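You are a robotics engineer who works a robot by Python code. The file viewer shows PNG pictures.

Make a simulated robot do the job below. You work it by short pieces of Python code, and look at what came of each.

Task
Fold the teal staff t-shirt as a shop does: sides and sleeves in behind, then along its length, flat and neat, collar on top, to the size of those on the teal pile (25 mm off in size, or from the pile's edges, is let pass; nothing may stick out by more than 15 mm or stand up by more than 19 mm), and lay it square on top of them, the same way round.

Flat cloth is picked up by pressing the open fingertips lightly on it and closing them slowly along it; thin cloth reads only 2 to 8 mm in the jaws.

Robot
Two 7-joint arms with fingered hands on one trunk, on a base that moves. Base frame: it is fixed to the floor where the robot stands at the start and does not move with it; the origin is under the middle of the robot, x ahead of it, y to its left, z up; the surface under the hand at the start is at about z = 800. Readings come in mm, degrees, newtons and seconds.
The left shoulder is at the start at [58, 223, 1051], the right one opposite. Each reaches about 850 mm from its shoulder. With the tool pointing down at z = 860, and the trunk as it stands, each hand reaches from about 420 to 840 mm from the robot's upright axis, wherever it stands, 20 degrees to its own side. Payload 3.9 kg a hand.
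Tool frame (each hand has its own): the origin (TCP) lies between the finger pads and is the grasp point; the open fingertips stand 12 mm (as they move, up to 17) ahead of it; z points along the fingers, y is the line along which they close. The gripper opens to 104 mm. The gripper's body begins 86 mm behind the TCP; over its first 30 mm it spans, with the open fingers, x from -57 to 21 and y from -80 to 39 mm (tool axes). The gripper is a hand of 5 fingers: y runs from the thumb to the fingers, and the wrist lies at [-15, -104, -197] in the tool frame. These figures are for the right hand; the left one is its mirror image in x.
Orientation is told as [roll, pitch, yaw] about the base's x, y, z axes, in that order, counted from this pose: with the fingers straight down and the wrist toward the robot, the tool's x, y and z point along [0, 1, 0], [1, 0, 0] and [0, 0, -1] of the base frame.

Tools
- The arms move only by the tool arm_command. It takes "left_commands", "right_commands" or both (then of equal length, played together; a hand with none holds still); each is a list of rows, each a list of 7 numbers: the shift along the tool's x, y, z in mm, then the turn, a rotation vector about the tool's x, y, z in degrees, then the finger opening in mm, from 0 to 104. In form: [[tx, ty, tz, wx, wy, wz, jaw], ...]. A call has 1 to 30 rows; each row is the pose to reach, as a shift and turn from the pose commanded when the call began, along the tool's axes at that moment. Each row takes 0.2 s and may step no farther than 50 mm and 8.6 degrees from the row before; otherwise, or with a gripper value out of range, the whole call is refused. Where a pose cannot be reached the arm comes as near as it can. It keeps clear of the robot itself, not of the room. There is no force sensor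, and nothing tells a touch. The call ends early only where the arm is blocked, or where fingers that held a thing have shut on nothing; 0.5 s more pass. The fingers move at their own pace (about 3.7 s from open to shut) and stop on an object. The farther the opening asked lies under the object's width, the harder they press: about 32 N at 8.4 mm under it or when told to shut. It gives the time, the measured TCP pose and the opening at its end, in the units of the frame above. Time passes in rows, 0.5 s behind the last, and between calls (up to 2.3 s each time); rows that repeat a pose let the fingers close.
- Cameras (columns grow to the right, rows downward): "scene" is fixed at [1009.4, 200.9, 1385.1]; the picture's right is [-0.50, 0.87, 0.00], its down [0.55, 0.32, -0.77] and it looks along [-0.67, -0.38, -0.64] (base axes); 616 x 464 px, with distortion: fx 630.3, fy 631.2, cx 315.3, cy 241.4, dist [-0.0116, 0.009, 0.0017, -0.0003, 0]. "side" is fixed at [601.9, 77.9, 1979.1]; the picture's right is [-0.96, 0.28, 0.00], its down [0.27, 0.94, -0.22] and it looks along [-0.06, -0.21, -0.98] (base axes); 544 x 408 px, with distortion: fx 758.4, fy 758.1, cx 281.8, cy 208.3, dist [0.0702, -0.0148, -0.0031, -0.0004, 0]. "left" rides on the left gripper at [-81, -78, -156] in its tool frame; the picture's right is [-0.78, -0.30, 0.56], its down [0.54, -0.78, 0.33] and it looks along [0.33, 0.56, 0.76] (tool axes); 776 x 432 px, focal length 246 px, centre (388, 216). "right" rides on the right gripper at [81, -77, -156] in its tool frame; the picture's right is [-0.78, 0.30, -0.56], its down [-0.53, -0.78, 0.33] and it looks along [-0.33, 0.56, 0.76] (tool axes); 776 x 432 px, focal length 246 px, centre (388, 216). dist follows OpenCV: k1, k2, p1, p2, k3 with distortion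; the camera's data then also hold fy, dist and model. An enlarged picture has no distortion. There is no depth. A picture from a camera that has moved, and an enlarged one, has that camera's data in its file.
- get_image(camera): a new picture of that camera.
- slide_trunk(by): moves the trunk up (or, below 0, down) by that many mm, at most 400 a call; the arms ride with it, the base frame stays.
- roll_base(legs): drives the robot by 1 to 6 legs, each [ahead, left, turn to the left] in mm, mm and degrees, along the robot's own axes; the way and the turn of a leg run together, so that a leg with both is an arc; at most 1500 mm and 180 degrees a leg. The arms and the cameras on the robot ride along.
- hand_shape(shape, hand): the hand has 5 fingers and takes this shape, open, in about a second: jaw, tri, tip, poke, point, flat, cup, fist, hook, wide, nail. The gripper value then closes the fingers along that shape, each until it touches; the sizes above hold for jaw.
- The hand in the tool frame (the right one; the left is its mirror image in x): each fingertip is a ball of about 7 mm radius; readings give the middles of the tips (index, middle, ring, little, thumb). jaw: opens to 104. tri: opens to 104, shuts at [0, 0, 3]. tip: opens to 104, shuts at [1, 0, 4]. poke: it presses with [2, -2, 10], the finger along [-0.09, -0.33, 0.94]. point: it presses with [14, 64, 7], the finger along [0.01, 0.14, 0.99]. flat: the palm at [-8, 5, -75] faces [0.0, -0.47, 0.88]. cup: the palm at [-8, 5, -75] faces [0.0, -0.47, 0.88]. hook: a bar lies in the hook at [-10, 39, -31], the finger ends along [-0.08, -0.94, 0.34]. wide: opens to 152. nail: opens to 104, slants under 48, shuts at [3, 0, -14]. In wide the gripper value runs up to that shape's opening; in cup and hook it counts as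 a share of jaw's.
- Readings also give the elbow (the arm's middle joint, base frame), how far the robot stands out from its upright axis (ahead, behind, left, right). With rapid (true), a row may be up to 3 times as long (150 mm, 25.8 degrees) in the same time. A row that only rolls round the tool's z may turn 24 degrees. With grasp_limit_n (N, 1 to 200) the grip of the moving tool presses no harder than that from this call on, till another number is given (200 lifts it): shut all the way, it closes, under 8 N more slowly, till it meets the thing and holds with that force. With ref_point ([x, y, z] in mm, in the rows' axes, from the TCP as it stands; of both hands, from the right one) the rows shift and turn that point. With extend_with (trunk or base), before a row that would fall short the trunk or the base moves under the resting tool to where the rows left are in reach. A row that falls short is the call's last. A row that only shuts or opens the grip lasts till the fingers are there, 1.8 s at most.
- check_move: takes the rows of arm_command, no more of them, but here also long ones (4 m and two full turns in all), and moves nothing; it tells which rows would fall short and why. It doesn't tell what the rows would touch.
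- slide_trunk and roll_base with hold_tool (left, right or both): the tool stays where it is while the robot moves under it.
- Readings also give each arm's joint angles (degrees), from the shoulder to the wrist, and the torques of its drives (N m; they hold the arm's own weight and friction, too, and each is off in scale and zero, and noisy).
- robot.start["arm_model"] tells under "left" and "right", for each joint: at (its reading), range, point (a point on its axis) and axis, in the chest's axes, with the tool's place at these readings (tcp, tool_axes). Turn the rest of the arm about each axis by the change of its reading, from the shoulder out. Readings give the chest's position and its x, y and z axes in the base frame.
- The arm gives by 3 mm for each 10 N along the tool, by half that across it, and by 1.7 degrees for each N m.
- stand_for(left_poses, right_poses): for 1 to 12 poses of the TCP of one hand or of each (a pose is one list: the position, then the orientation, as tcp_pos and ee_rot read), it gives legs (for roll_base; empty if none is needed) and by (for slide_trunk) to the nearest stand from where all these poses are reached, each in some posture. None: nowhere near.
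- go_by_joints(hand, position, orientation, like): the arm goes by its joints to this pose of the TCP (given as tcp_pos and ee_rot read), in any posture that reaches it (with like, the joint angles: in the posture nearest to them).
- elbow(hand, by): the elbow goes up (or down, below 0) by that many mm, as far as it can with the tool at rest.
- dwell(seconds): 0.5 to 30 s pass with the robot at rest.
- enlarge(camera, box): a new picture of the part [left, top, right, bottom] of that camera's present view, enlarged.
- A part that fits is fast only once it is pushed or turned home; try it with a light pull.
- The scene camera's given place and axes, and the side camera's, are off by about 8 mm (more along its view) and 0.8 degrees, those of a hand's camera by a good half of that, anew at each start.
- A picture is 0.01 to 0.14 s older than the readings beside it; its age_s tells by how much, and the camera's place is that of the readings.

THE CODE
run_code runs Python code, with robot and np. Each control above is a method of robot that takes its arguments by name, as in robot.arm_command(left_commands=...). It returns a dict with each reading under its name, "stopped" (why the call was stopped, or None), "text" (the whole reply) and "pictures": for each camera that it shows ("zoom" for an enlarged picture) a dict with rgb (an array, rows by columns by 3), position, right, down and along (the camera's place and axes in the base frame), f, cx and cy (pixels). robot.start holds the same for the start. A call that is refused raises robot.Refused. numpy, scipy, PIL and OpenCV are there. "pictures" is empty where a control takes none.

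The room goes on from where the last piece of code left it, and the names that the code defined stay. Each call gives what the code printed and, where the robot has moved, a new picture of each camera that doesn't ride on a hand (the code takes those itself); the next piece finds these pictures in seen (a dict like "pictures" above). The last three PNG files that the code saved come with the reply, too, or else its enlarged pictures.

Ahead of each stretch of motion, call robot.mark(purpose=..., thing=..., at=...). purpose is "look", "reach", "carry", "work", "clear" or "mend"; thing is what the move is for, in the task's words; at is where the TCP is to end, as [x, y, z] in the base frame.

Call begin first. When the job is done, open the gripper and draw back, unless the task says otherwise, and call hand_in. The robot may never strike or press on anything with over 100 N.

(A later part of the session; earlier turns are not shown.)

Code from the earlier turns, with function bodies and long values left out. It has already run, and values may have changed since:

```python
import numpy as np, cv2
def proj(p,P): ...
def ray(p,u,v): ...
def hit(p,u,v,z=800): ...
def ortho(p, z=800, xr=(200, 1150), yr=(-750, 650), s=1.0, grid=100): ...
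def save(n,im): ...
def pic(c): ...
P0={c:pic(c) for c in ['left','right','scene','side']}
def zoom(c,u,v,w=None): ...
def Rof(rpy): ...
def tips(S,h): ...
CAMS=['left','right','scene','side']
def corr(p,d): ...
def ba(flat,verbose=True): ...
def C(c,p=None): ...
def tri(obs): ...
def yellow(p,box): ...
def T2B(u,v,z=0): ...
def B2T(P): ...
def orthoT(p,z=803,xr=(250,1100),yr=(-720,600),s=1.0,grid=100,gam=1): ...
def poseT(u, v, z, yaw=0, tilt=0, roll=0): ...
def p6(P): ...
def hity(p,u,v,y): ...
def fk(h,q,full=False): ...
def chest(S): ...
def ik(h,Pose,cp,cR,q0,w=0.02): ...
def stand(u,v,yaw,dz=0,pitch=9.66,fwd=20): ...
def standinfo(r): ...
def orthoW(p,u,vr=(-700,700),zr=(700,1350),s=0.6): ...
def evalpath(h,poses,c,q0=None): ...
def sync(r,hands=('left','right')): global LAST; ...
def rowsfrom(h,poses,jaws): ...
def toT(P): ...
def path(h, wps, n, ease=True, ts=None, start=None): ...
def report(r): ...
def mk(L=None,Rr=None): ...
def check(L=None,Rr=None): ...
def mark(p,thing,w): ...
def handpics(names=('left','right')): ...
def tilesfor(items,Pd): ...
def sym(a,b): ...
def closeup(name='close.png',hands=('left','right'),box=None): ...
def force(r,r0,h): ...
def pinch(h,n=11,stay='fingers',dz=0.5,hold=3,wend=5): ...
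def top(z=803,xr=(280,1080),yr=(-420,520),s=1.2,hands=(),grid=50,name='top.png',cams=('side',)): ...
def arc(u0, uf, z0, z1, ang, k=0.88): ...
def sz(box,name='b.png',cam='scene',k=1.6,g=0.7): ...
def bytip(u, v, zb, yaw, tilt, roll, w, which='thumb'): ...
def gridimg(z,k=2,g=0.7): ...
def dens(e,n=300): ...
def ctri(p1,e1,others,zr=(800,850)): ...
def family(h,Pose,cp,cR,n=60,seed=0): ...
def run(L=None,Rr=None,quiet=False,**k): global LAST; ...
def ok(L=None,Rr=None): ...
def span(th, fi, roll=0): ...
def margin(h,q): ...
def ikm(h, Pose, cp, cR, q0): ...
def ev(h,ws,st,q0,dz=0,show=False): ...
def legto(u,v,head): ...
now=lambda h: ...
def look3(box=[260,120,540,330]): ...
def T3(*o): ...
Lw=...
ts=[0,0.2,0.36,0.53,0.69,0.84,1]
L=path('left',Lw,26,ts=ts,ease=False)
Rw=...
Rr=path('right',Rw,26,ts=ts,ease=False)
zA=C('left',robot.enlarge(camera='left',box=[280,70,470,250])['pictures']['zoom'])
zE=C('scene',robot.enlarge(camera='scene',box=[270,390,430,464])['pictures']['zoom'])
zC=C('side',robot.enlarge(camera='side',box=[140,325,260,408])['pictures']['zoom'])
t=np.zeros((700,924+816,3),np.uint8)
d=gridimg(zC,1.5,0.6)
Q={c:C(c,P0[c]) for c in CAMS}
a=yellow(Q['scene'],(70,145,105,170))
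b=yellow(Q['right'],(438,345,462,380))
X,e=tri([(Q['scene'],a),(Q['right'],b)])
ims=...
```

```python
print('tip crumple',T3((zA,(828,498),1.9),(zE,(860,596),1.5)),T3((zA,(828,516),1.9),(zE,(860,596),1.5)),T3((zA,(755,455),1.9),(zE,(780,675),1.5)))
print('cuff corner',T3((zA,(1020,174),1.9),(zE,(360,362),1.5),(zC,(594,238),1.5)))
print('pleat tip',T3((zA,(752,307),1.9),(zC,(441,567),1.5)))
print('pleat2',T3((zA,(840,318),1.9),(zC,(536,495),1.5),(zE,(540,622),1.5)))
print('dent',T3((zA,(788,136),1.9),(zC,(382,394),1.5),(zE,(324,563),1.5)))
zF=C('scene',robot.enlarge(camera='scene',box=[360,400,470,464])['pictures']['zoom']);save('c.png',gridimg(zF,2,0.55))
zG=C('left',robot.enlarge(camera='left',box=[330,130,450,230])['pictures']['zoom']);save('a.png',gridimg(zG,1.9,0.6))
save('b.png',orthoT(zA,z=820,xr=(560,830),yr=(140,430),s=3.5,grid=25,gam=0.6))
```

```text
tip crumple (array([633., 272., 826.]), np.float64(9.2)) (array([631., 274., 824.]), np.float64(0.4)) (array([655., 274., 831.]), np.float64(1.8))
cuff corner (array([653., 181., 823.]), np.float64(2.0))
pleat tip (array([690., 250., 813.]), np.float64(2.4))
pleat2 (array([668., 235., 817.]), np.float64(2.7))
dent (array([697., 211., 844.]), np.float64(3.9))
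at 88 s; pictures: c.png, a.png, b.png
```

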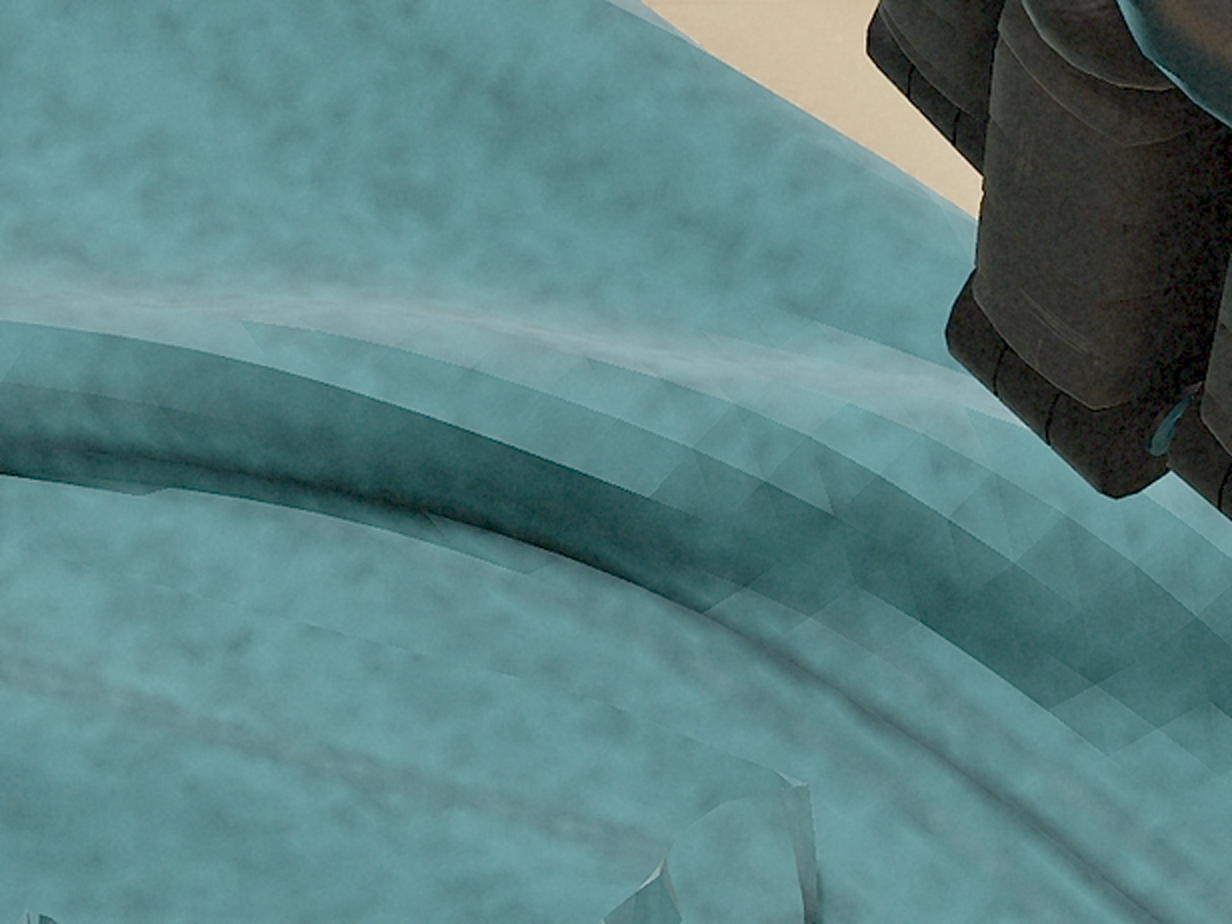

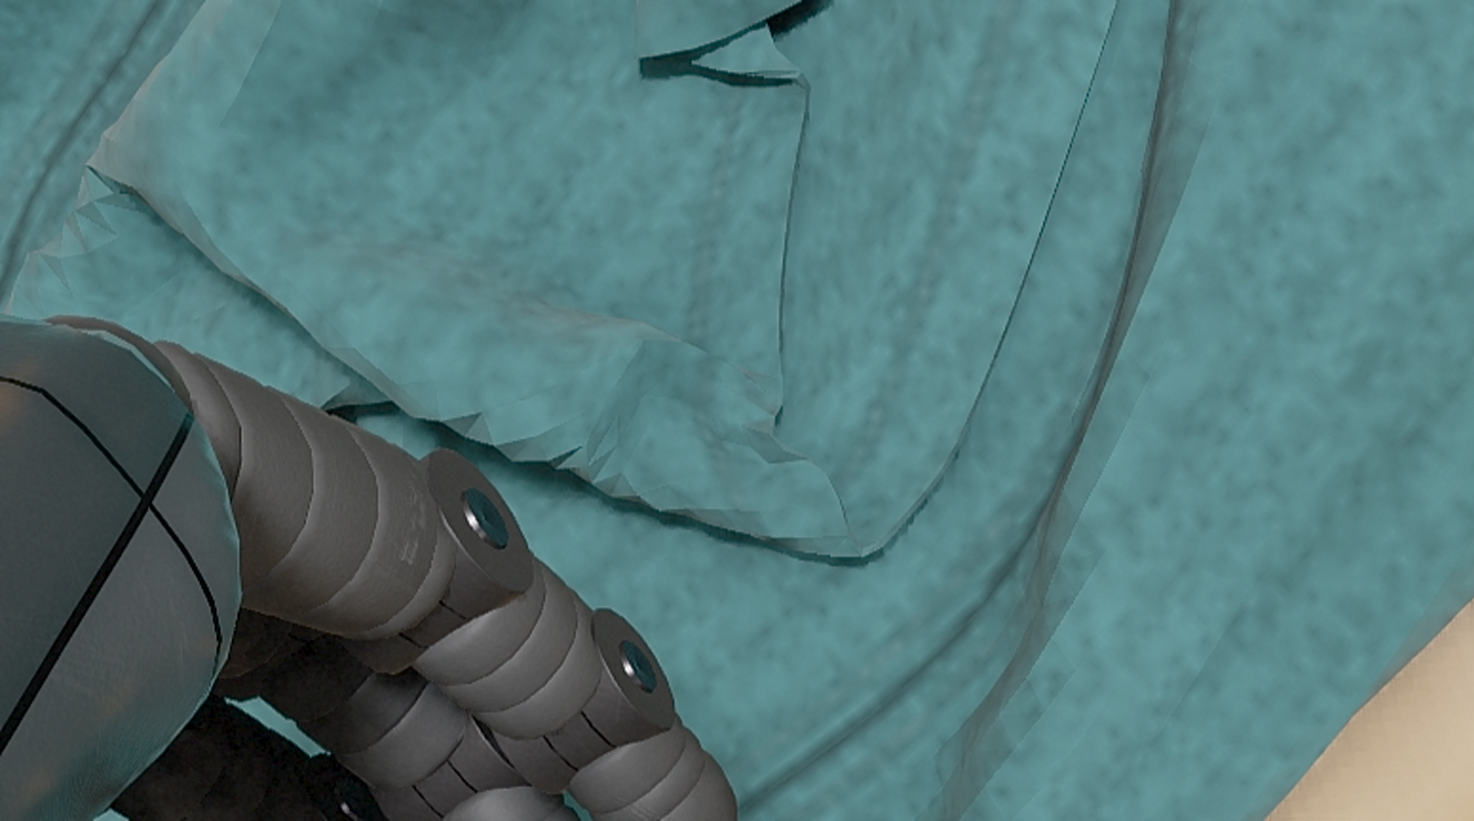

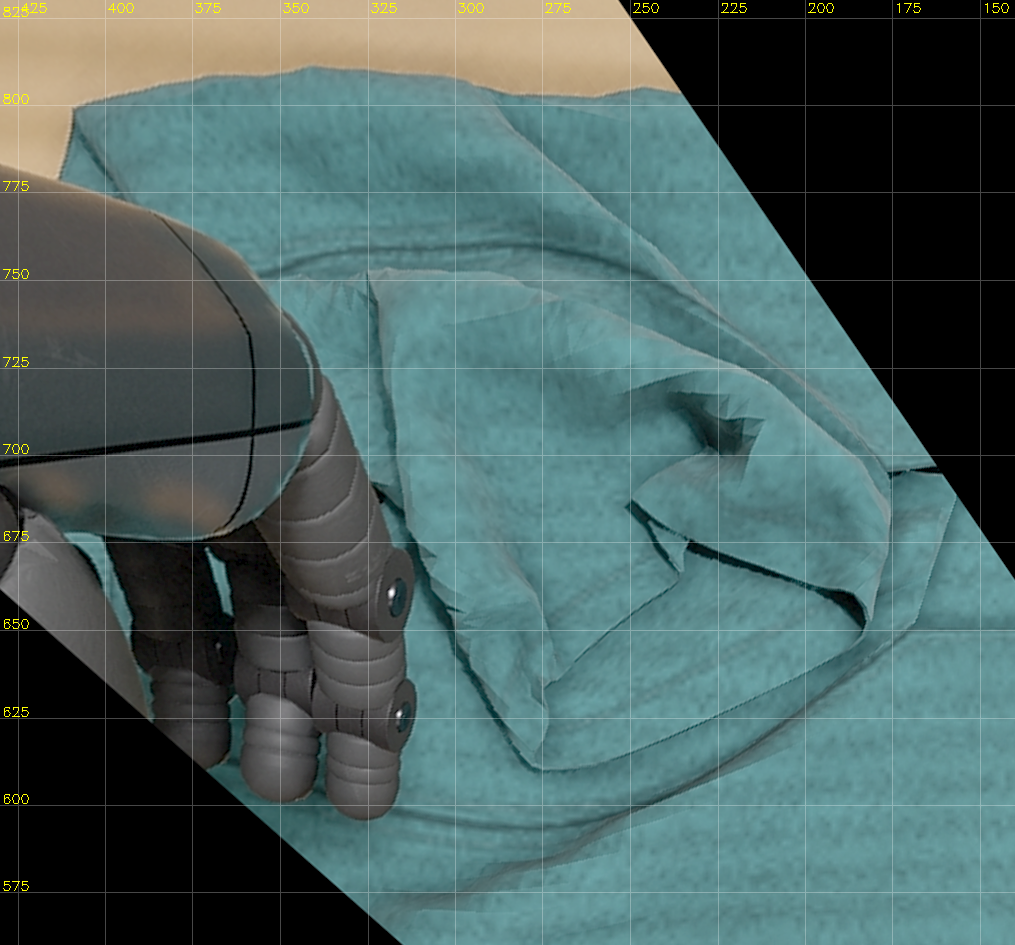

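```python
A0=span((627,309,811.5),(650,260,814.5));print(np.round(A0,1))
L=path('left',[[600,298,895,-40,-12,0,40],[*A0[:2],A0[2]+22,*A0[3:]],A0],14,ts=[0,0.38,0.75,1])
if ok(L,None):
    mark('mend','rumpled far sleeve of the teal t-shirt',A0)
    r=run(L,None);closeup(hands=('left',),box=[250,130,560,360]);sz([300,370,500,464])
```

```text
[638.4 284.7 823.3 -64.9   3.9   0.   39.3]
every row is in reach
Traceback (most recent call last):
  File "code65", line 6, in <module>
    r=run(L,None);closeup(hands=('left',),box=[250,130,560,360]);sz([300,370,500,464])
  File "code38", line 4, in run
    r=robot.arm_command(**mk(L,Rr),**k);LAST=r
Refused: row 7 steps farther than a row can; nothing moved
at 88 s; pictures: scene, side
```

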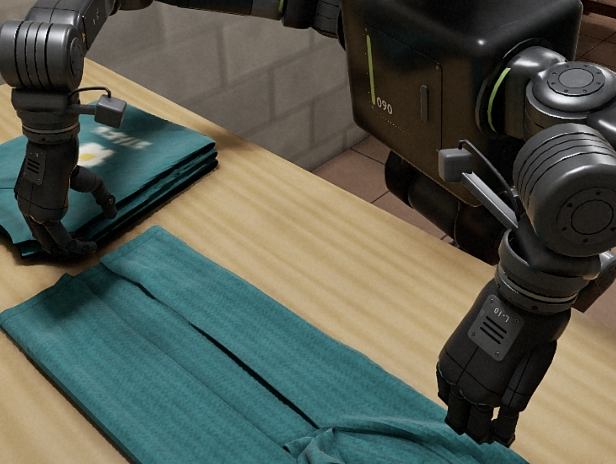

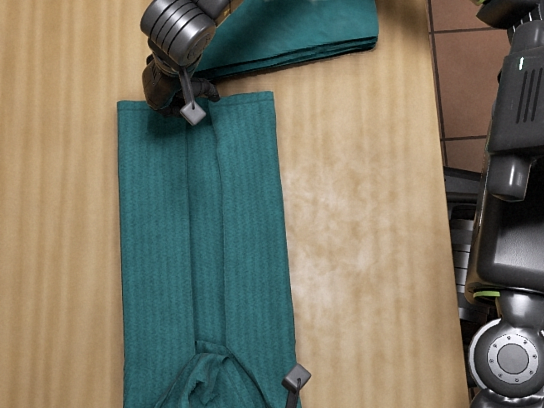

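```python
L=path('left',[[600,298,895,-40,-12,0,40],[*A0[:2],A0[2]+22,*A0[3:]],A0],18,ts=[0,0.38,0.75,1])
r=run(L,None);closeup(hands=('left',),box=[250,130,560,360]);sz([300,370,500,464])
```

```text
t 92.4 stopped None base [180.7  11. ] -14.4 chest [198.0, -37.3, 1058.2]
left meas [638.8 282.9 823.2 -64.8   3.9   0.1] cmd [638.4 284.7 823.3 -64.9   3.9   0. ] w 40.0 
   tipbottom [814.4 814.6 817.8 829.8 810.8] tq [3.63, 4.66, 9.99, -0.19, 0.33, 0.76, 0.08] q [ 83. 100. -83. 118. 116. -48. -45.]
right meas [ 670.9 -199.   891.5    8.1  -28.    -0.2] cmd [ 670.4 -197.7  892.     8.   -28.     0. ] w 33.7 
   tipbottom [869.1 870.  872.5 881.7 893.4] tq [17.87, -0.87, 6.28, -0.71, -0.11, -0.25, 0.23] q [ 112.   25.  -98.   84.  -84.   82. -144.]
at 92 s; pictures: scene, side, close.png, b.png
```

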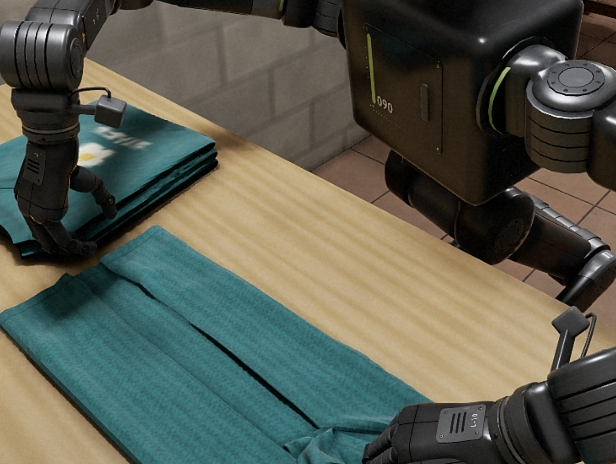

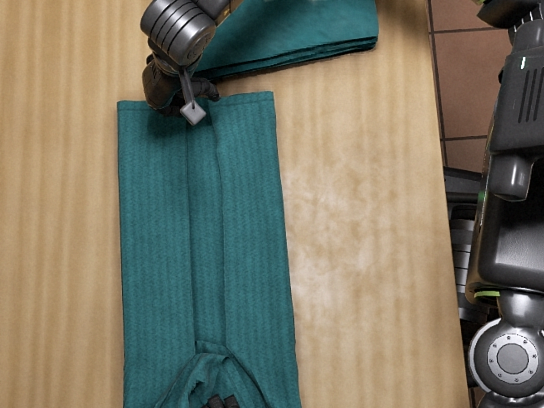

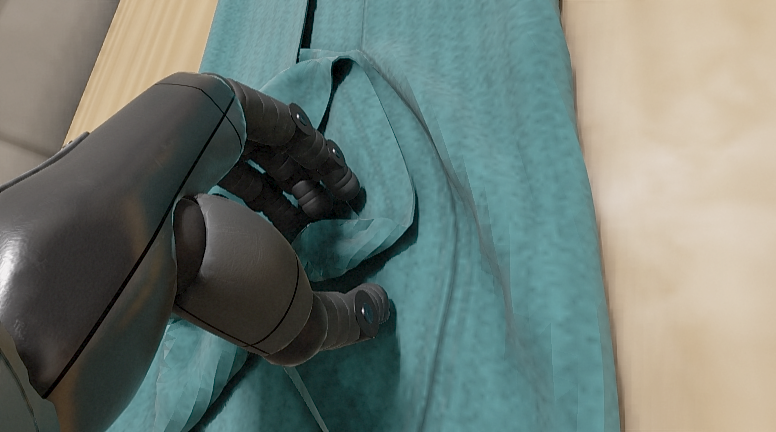

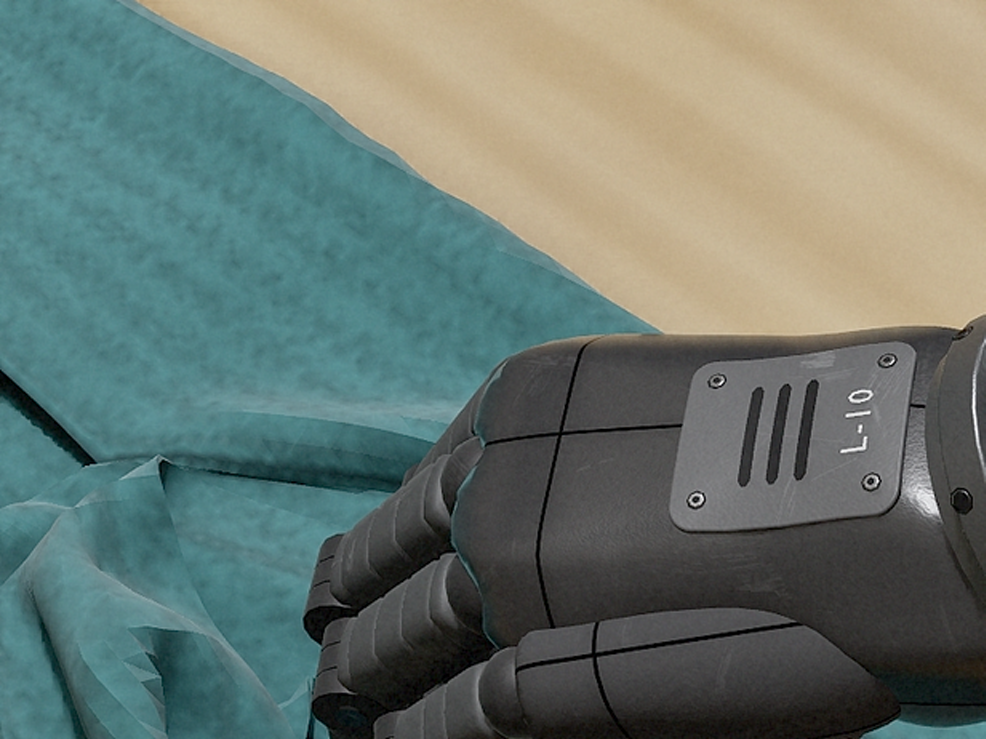

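```python
A=pinch('left',n=10,stay=0,dz=0.5,hold=2);e=A[-1].copy()
up=[e+np.array([-2,1,5,0,0,0,0])*k for k in(1,2,3,4)]
r=run(np.vstack([A,up]),None);closeup(hands=('left',),box=[250,110,560,360]);sz([270,370,470,464])
```

```text
t 96.5 stopped None base [180.7  11. ] -14.4 chest [197.8, -37.3, 1058.3]
left meas [631.1 287.  843.8 -64.8   3.9   0.2] cmd [630.4 288.7 843.8 -64.9   3.9   0. ] w 2.7 
   tipbottom [832.6 836.2 836.3 849.9 838.6] tq [3.68, 4.69, 9.64, -0.62, 0.39, 0.53, 0.12] q [ 84. 103. -81. 120. 117. -51. -44.]
right meas [ 670.7 -199.1  891.6    8.1  -28.    -0.2] cmd [ 670.4 -197.7  892.     8.   -28.     0. ] w 33.7 
   tipbottom [869.2 870.1 872.6 881.8 893.5] tq [17.8, -0.74, 6.21, -0.79, -0.15, -0.36, 0.22] q [ 112.   25.  -98.   84.  -84.   82. -144.]
at 97 s; pictures: scene, side, close.png, b.png
```

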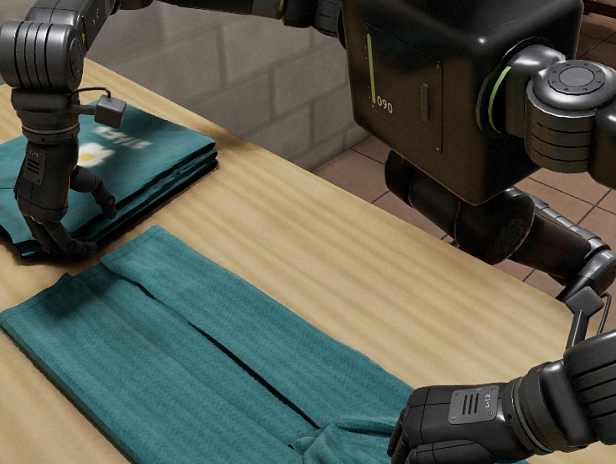

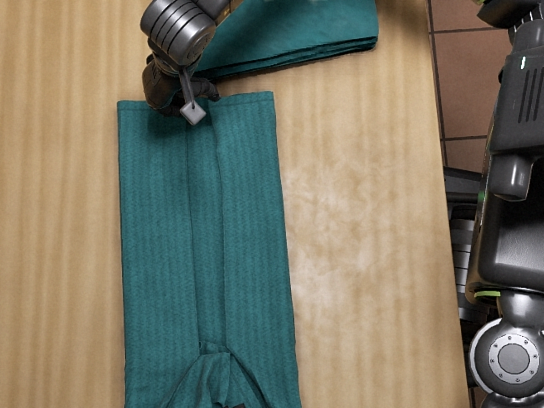

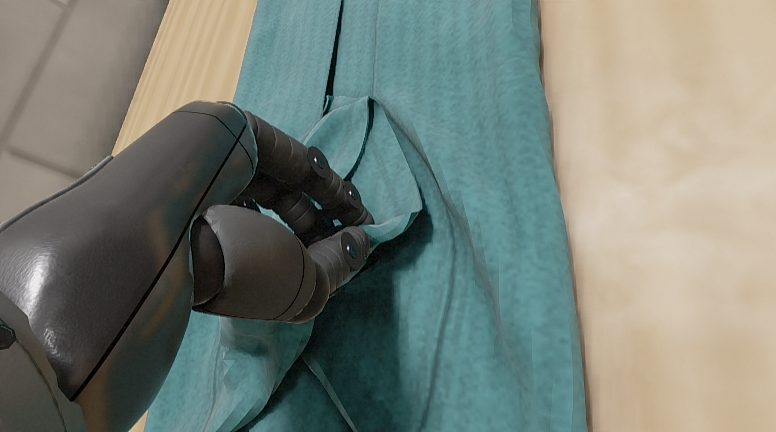

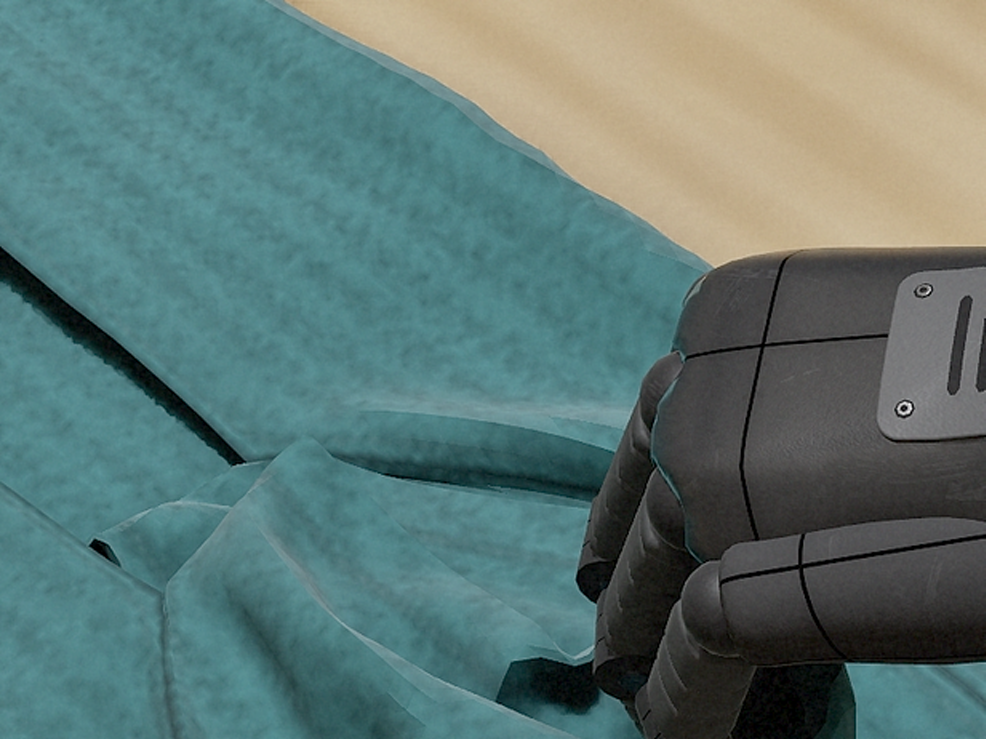

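```python
L=path('left',[[612,298,846,-62,2,0,0],[593,305,834,-58,0,0,0]],8)
if ok(L,None):
    r=run(L,None);closeup(hands=('left',),box=[200,60,560,380]);sz([270,370,470,464])
    save('a.png',orthoT(C('side'),z=812,xr=(520,860),yr=(0,280),s=2.5,grid=50,gam=0.7))
```

```text
every row is in reach
t 98.9 stopped None base [180.7  11. ] -14.4 chest [198.1, -37.5, 1057.3]
left meas [593.8 302.8 834.5 -57.9  -0.1  -0.1] cmd [593. 305. 834. -58.  -0.   0.] w 2.2 
   tipbottom [822.5 826.6 826.6 840.  829.1] tq [1.77, 6.19, 8.43, -0.6, 0.35, 0.65, 0.02] q [ 83. 110. -82. 127. 111. -49. -35.]
right meas [ 670.8 -199.   891.6    8.1  -28.    -0.2] cmd [ 670.4 -197.7  892.     8.   -28.     0. ] w 33.7 
   tipbottom [869.2 870.1 872.6 881.8 893.5] tq [17.83, -0.46, 6.26, -0.9, -0.15, -0.3, 0.21] q [ 112.   25.  -97.   84.  -84.   82. -144.]
at 99 s; pictures: scene, side, close.png, b.png, a.png
```

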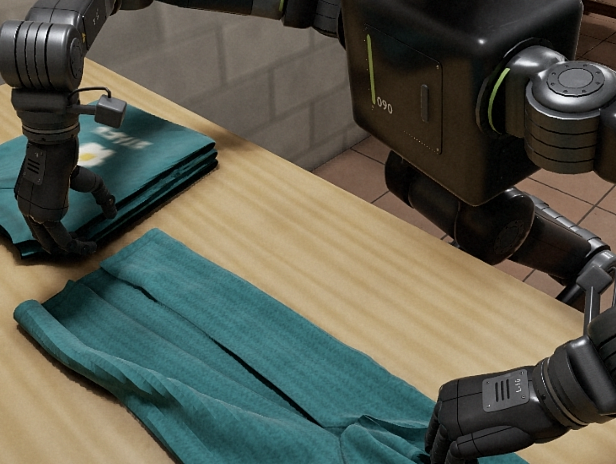

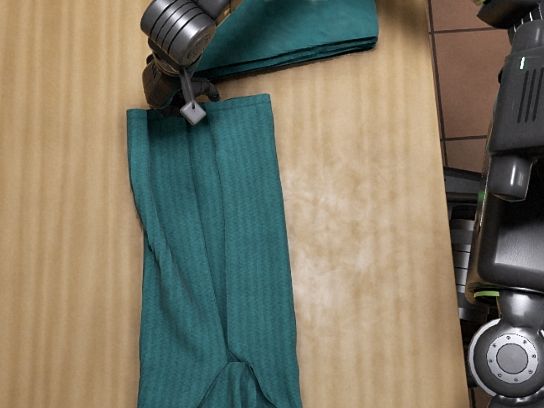

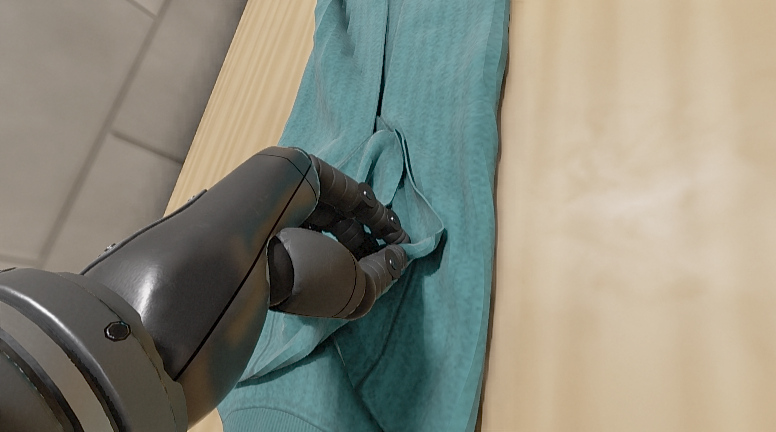

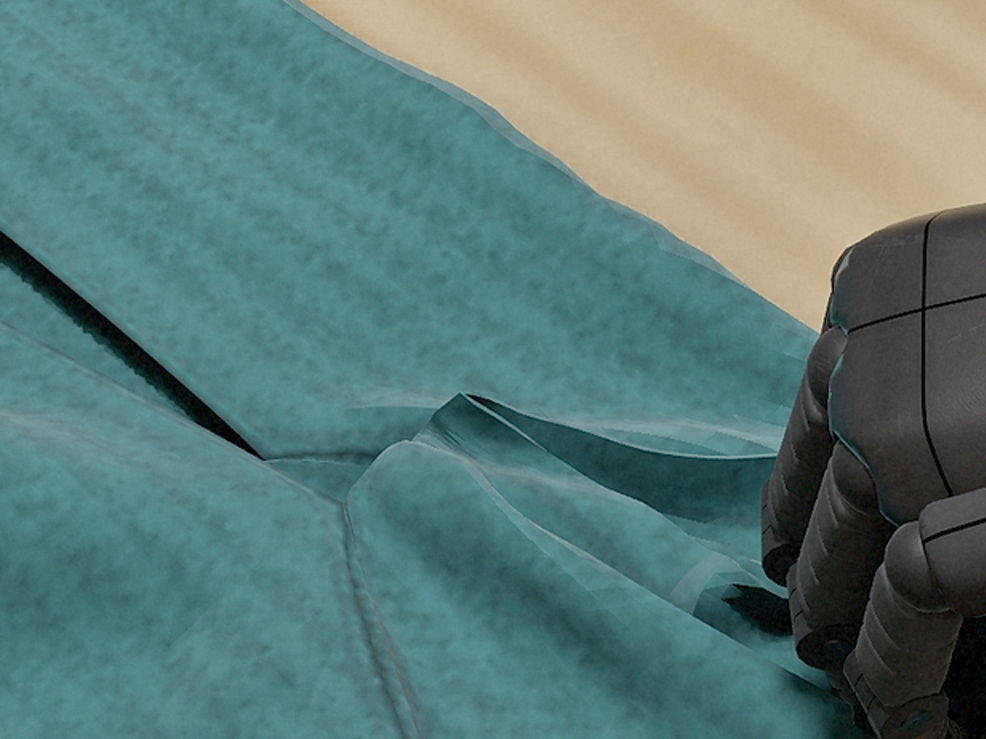

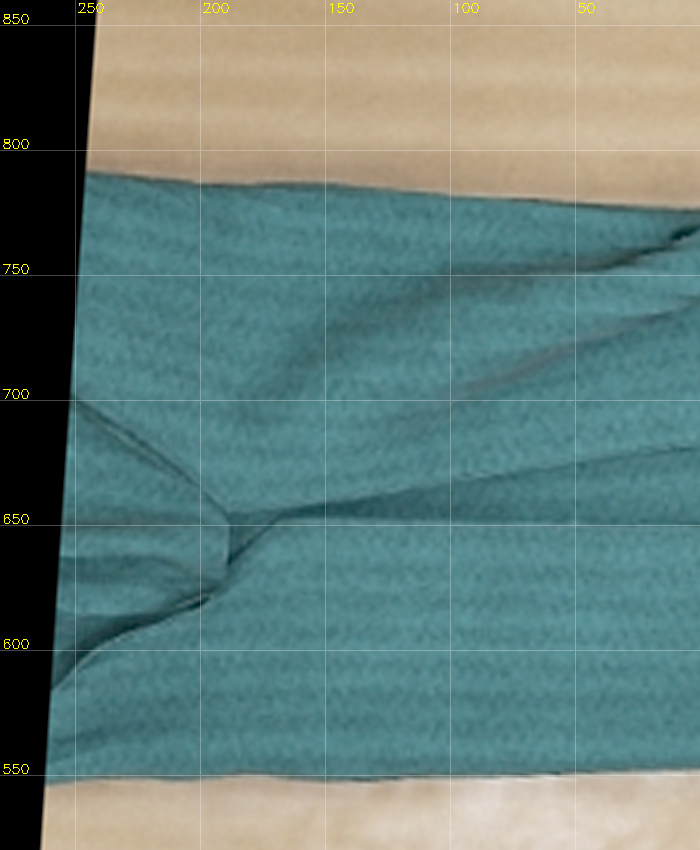

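```python
a=orthoT(C('side'),z=808,xr=(520,860),yr=(-280,280),s=2.2,grid=50,gam=0.7)
b=orthoT(C('scene'),z=808,xr=(520,860),yr=(-280,280),s=2.2,grid=50,gam=0.7)
save('a.png',np.vstack([a,b]))
P2=handpics()
```

```text
at 99 s; pictures: a.png, left.png, right.png
```

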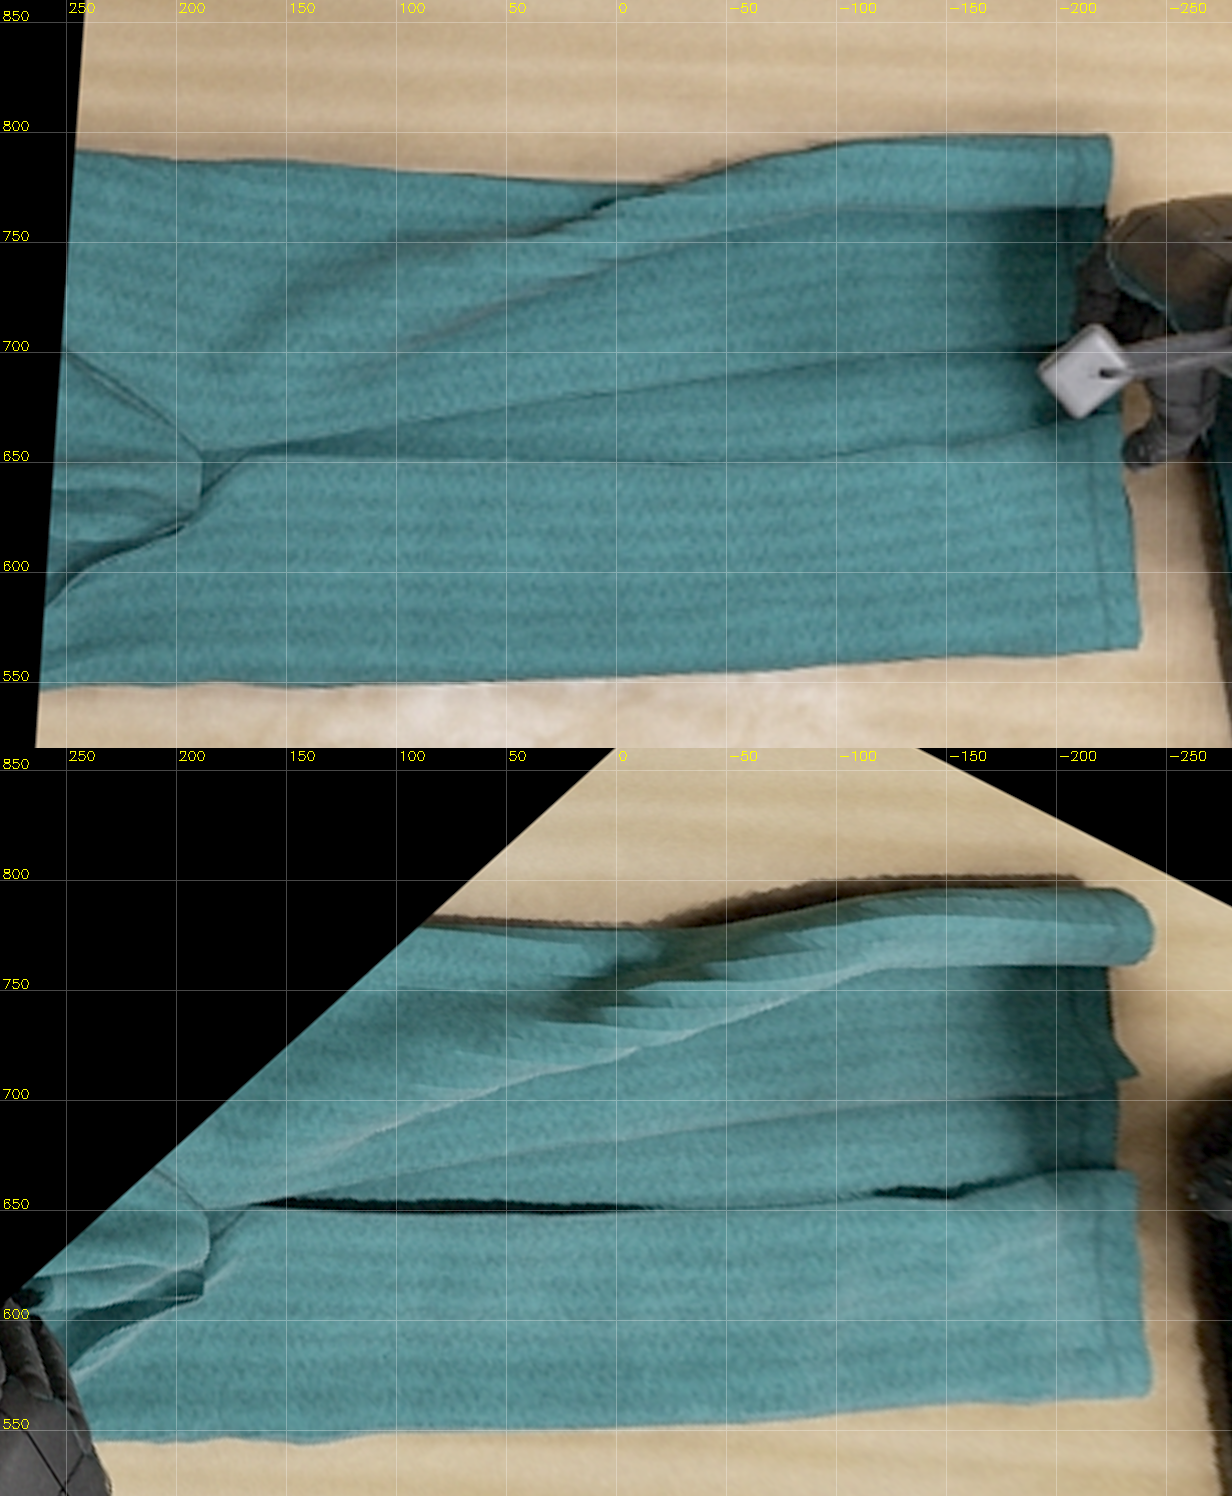

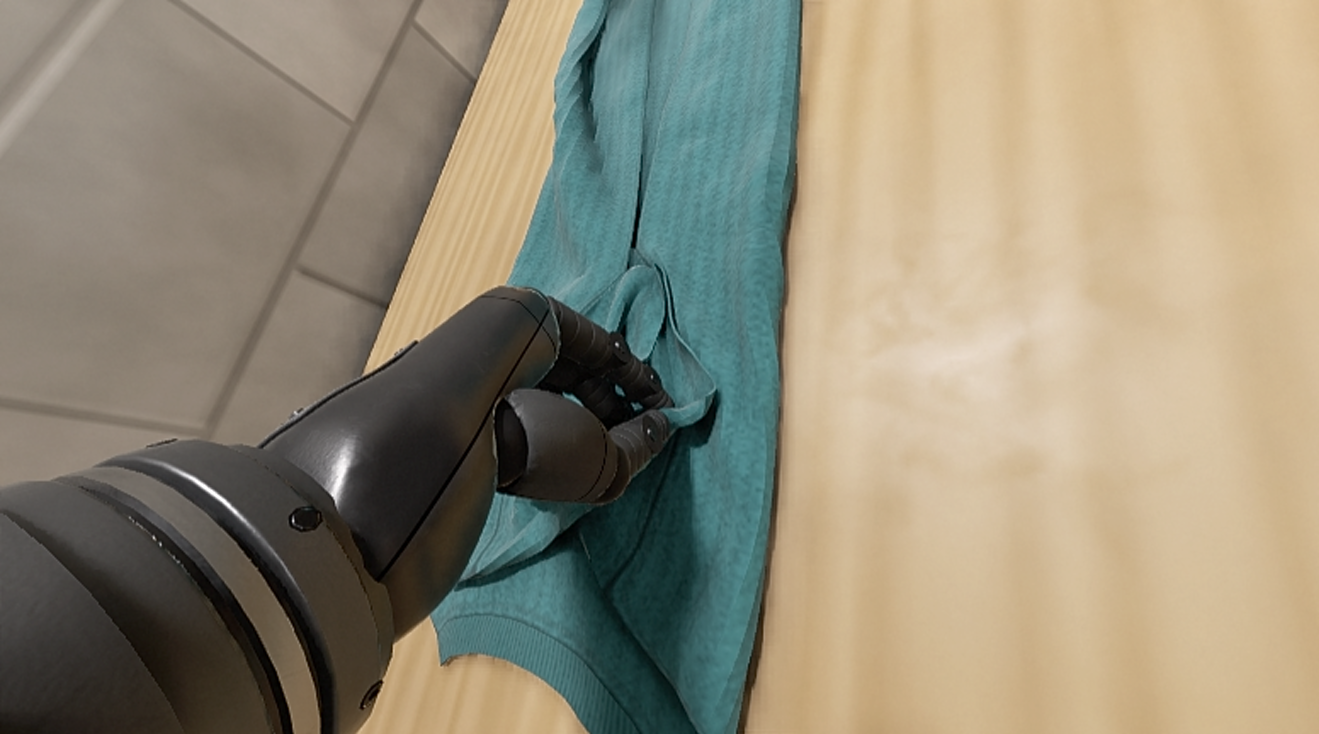

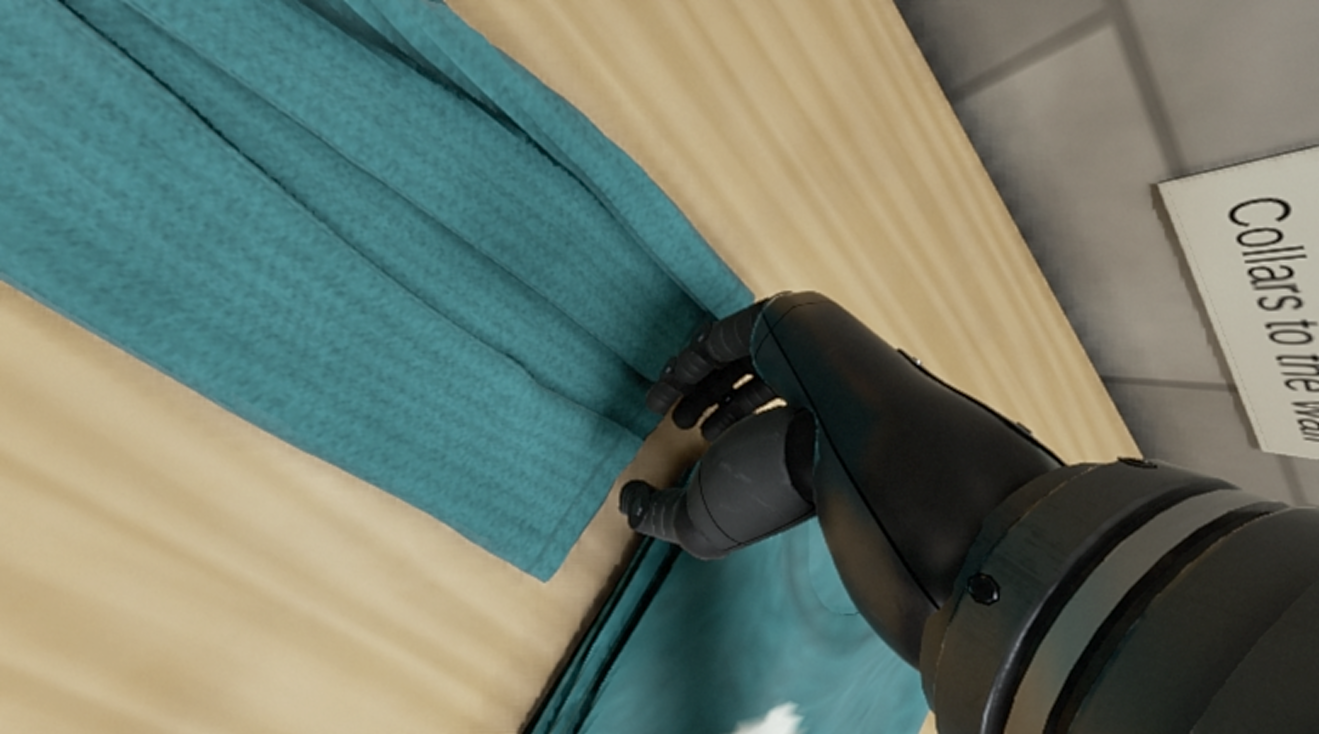

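```python
L=path('left',[[625,290,860,-56,0,0,0],[690,272,915,-50,0,0,0],[770,262,955,-45,0,0,0]],14)
if ok(L,None):
    mark('mend','far flap and sleeve of the teal t-shirt',[830,262,965])
    r=run(L,None)
    save('a.png',orthoT(C('side'),z=808,xr=(520,900),yr=(-280,280),s=2.2,grid=50,gam=0.7))
    P2=handpics(('left',))
```

```text
every row is in reach
t 102.4 stopped None base [180.7  11. ] -14.4 chest [199.0, -38.1, 1057.2]
left meas [770.8 260.6 955.  -45.   -0.3   0.3] cmd [770. 262. 955. -45.  -0.   0.] w 2.2 
   tipbottom [942.9 947.1 947.3 960.8 949.6] tq [8.79, 3.4, 10.59, -0.25, 0.1, 1.02, 0.02] q [ 91.  76. -61.  98.  96. -74.  -9.]
right meas [ 670.9 -199.1  891.5    8.1  -28.    -0.2] cmd [ 670.4 -197.7  892.     8.   -28.     0. ] w 33.7 
   tipbottom [869.1 870.  872.5 881.7 893.4] tq [18.29, -0.57, 6.39, -0.45, -0.14, -0.27, 0.24] q [ 112.   25.  -97.   85.  -84.   82. -144.]
at 103 s; pictures: scene, side, a.png, left.png
```

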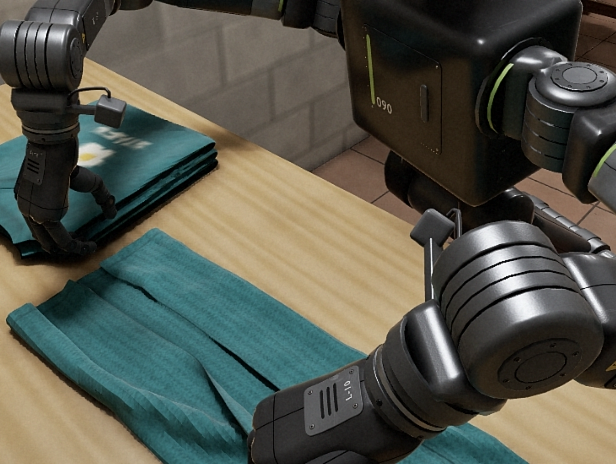

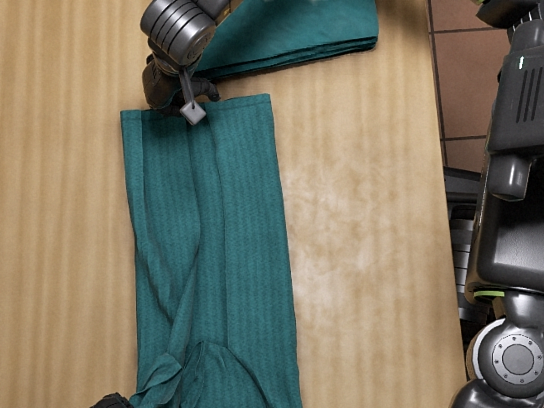

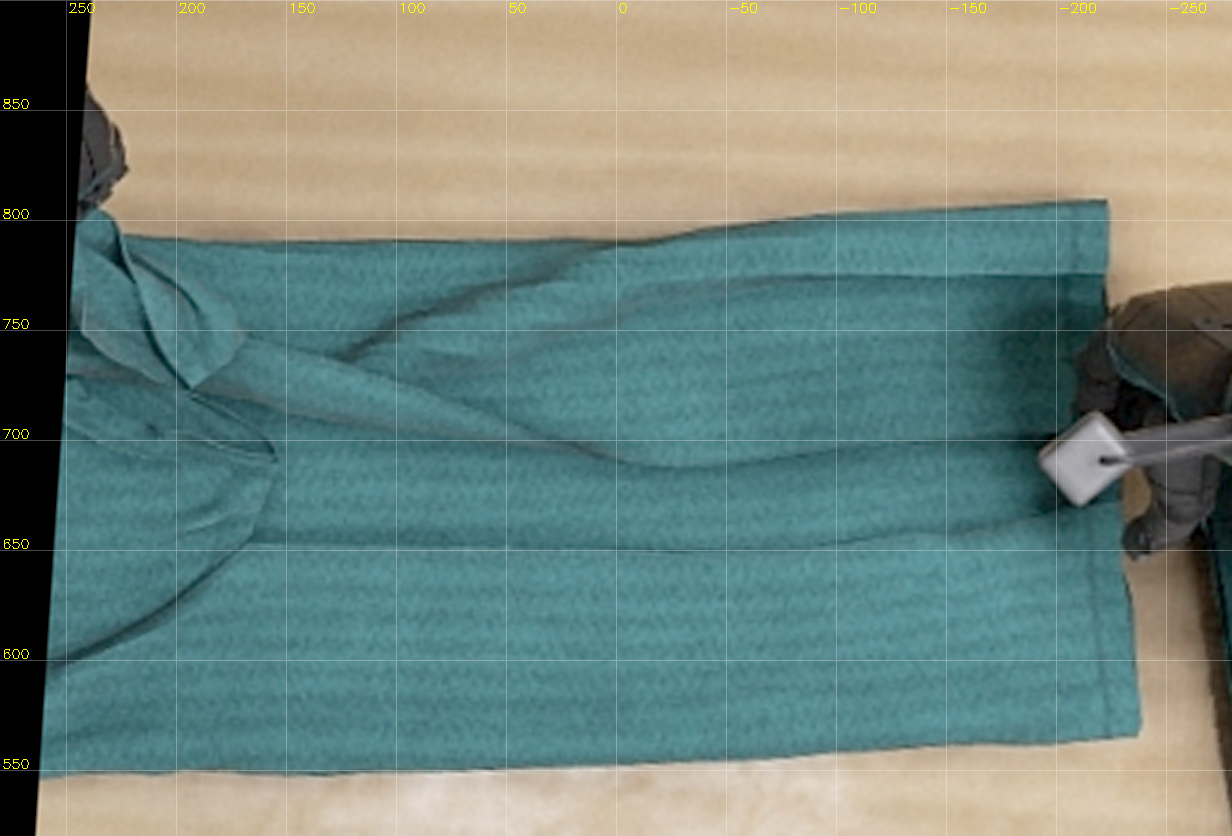

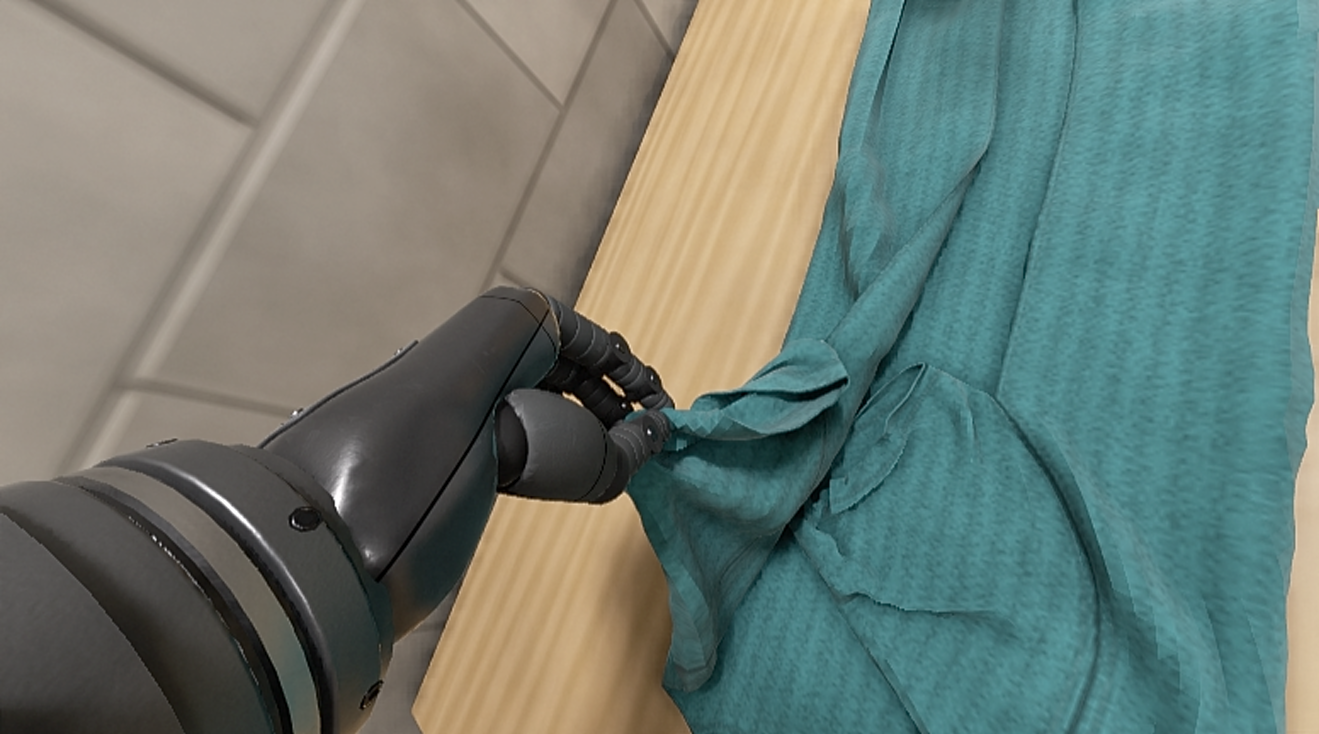

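```python
zA=C('left',robot.enlarge(camera='left',box=[440,190,680,400])['pictures']['zoom']);save('a.png',gridimg(zA,1.9,0.6))
zG=C('left',robot.enlarge(camera='left',box=[350,170,530,420])['pictures']['zoom']);save('b.png',gridimg(zG,1.9,0.55))
zC=C('side',robot.enlarge(camera='side',box=[120,315,260,408])['pictures']['zoom']);save('c.png',gridimg(zC,2,0.6))
```

```text
at 103 s; pictures: a.png, b.png, c.png
```

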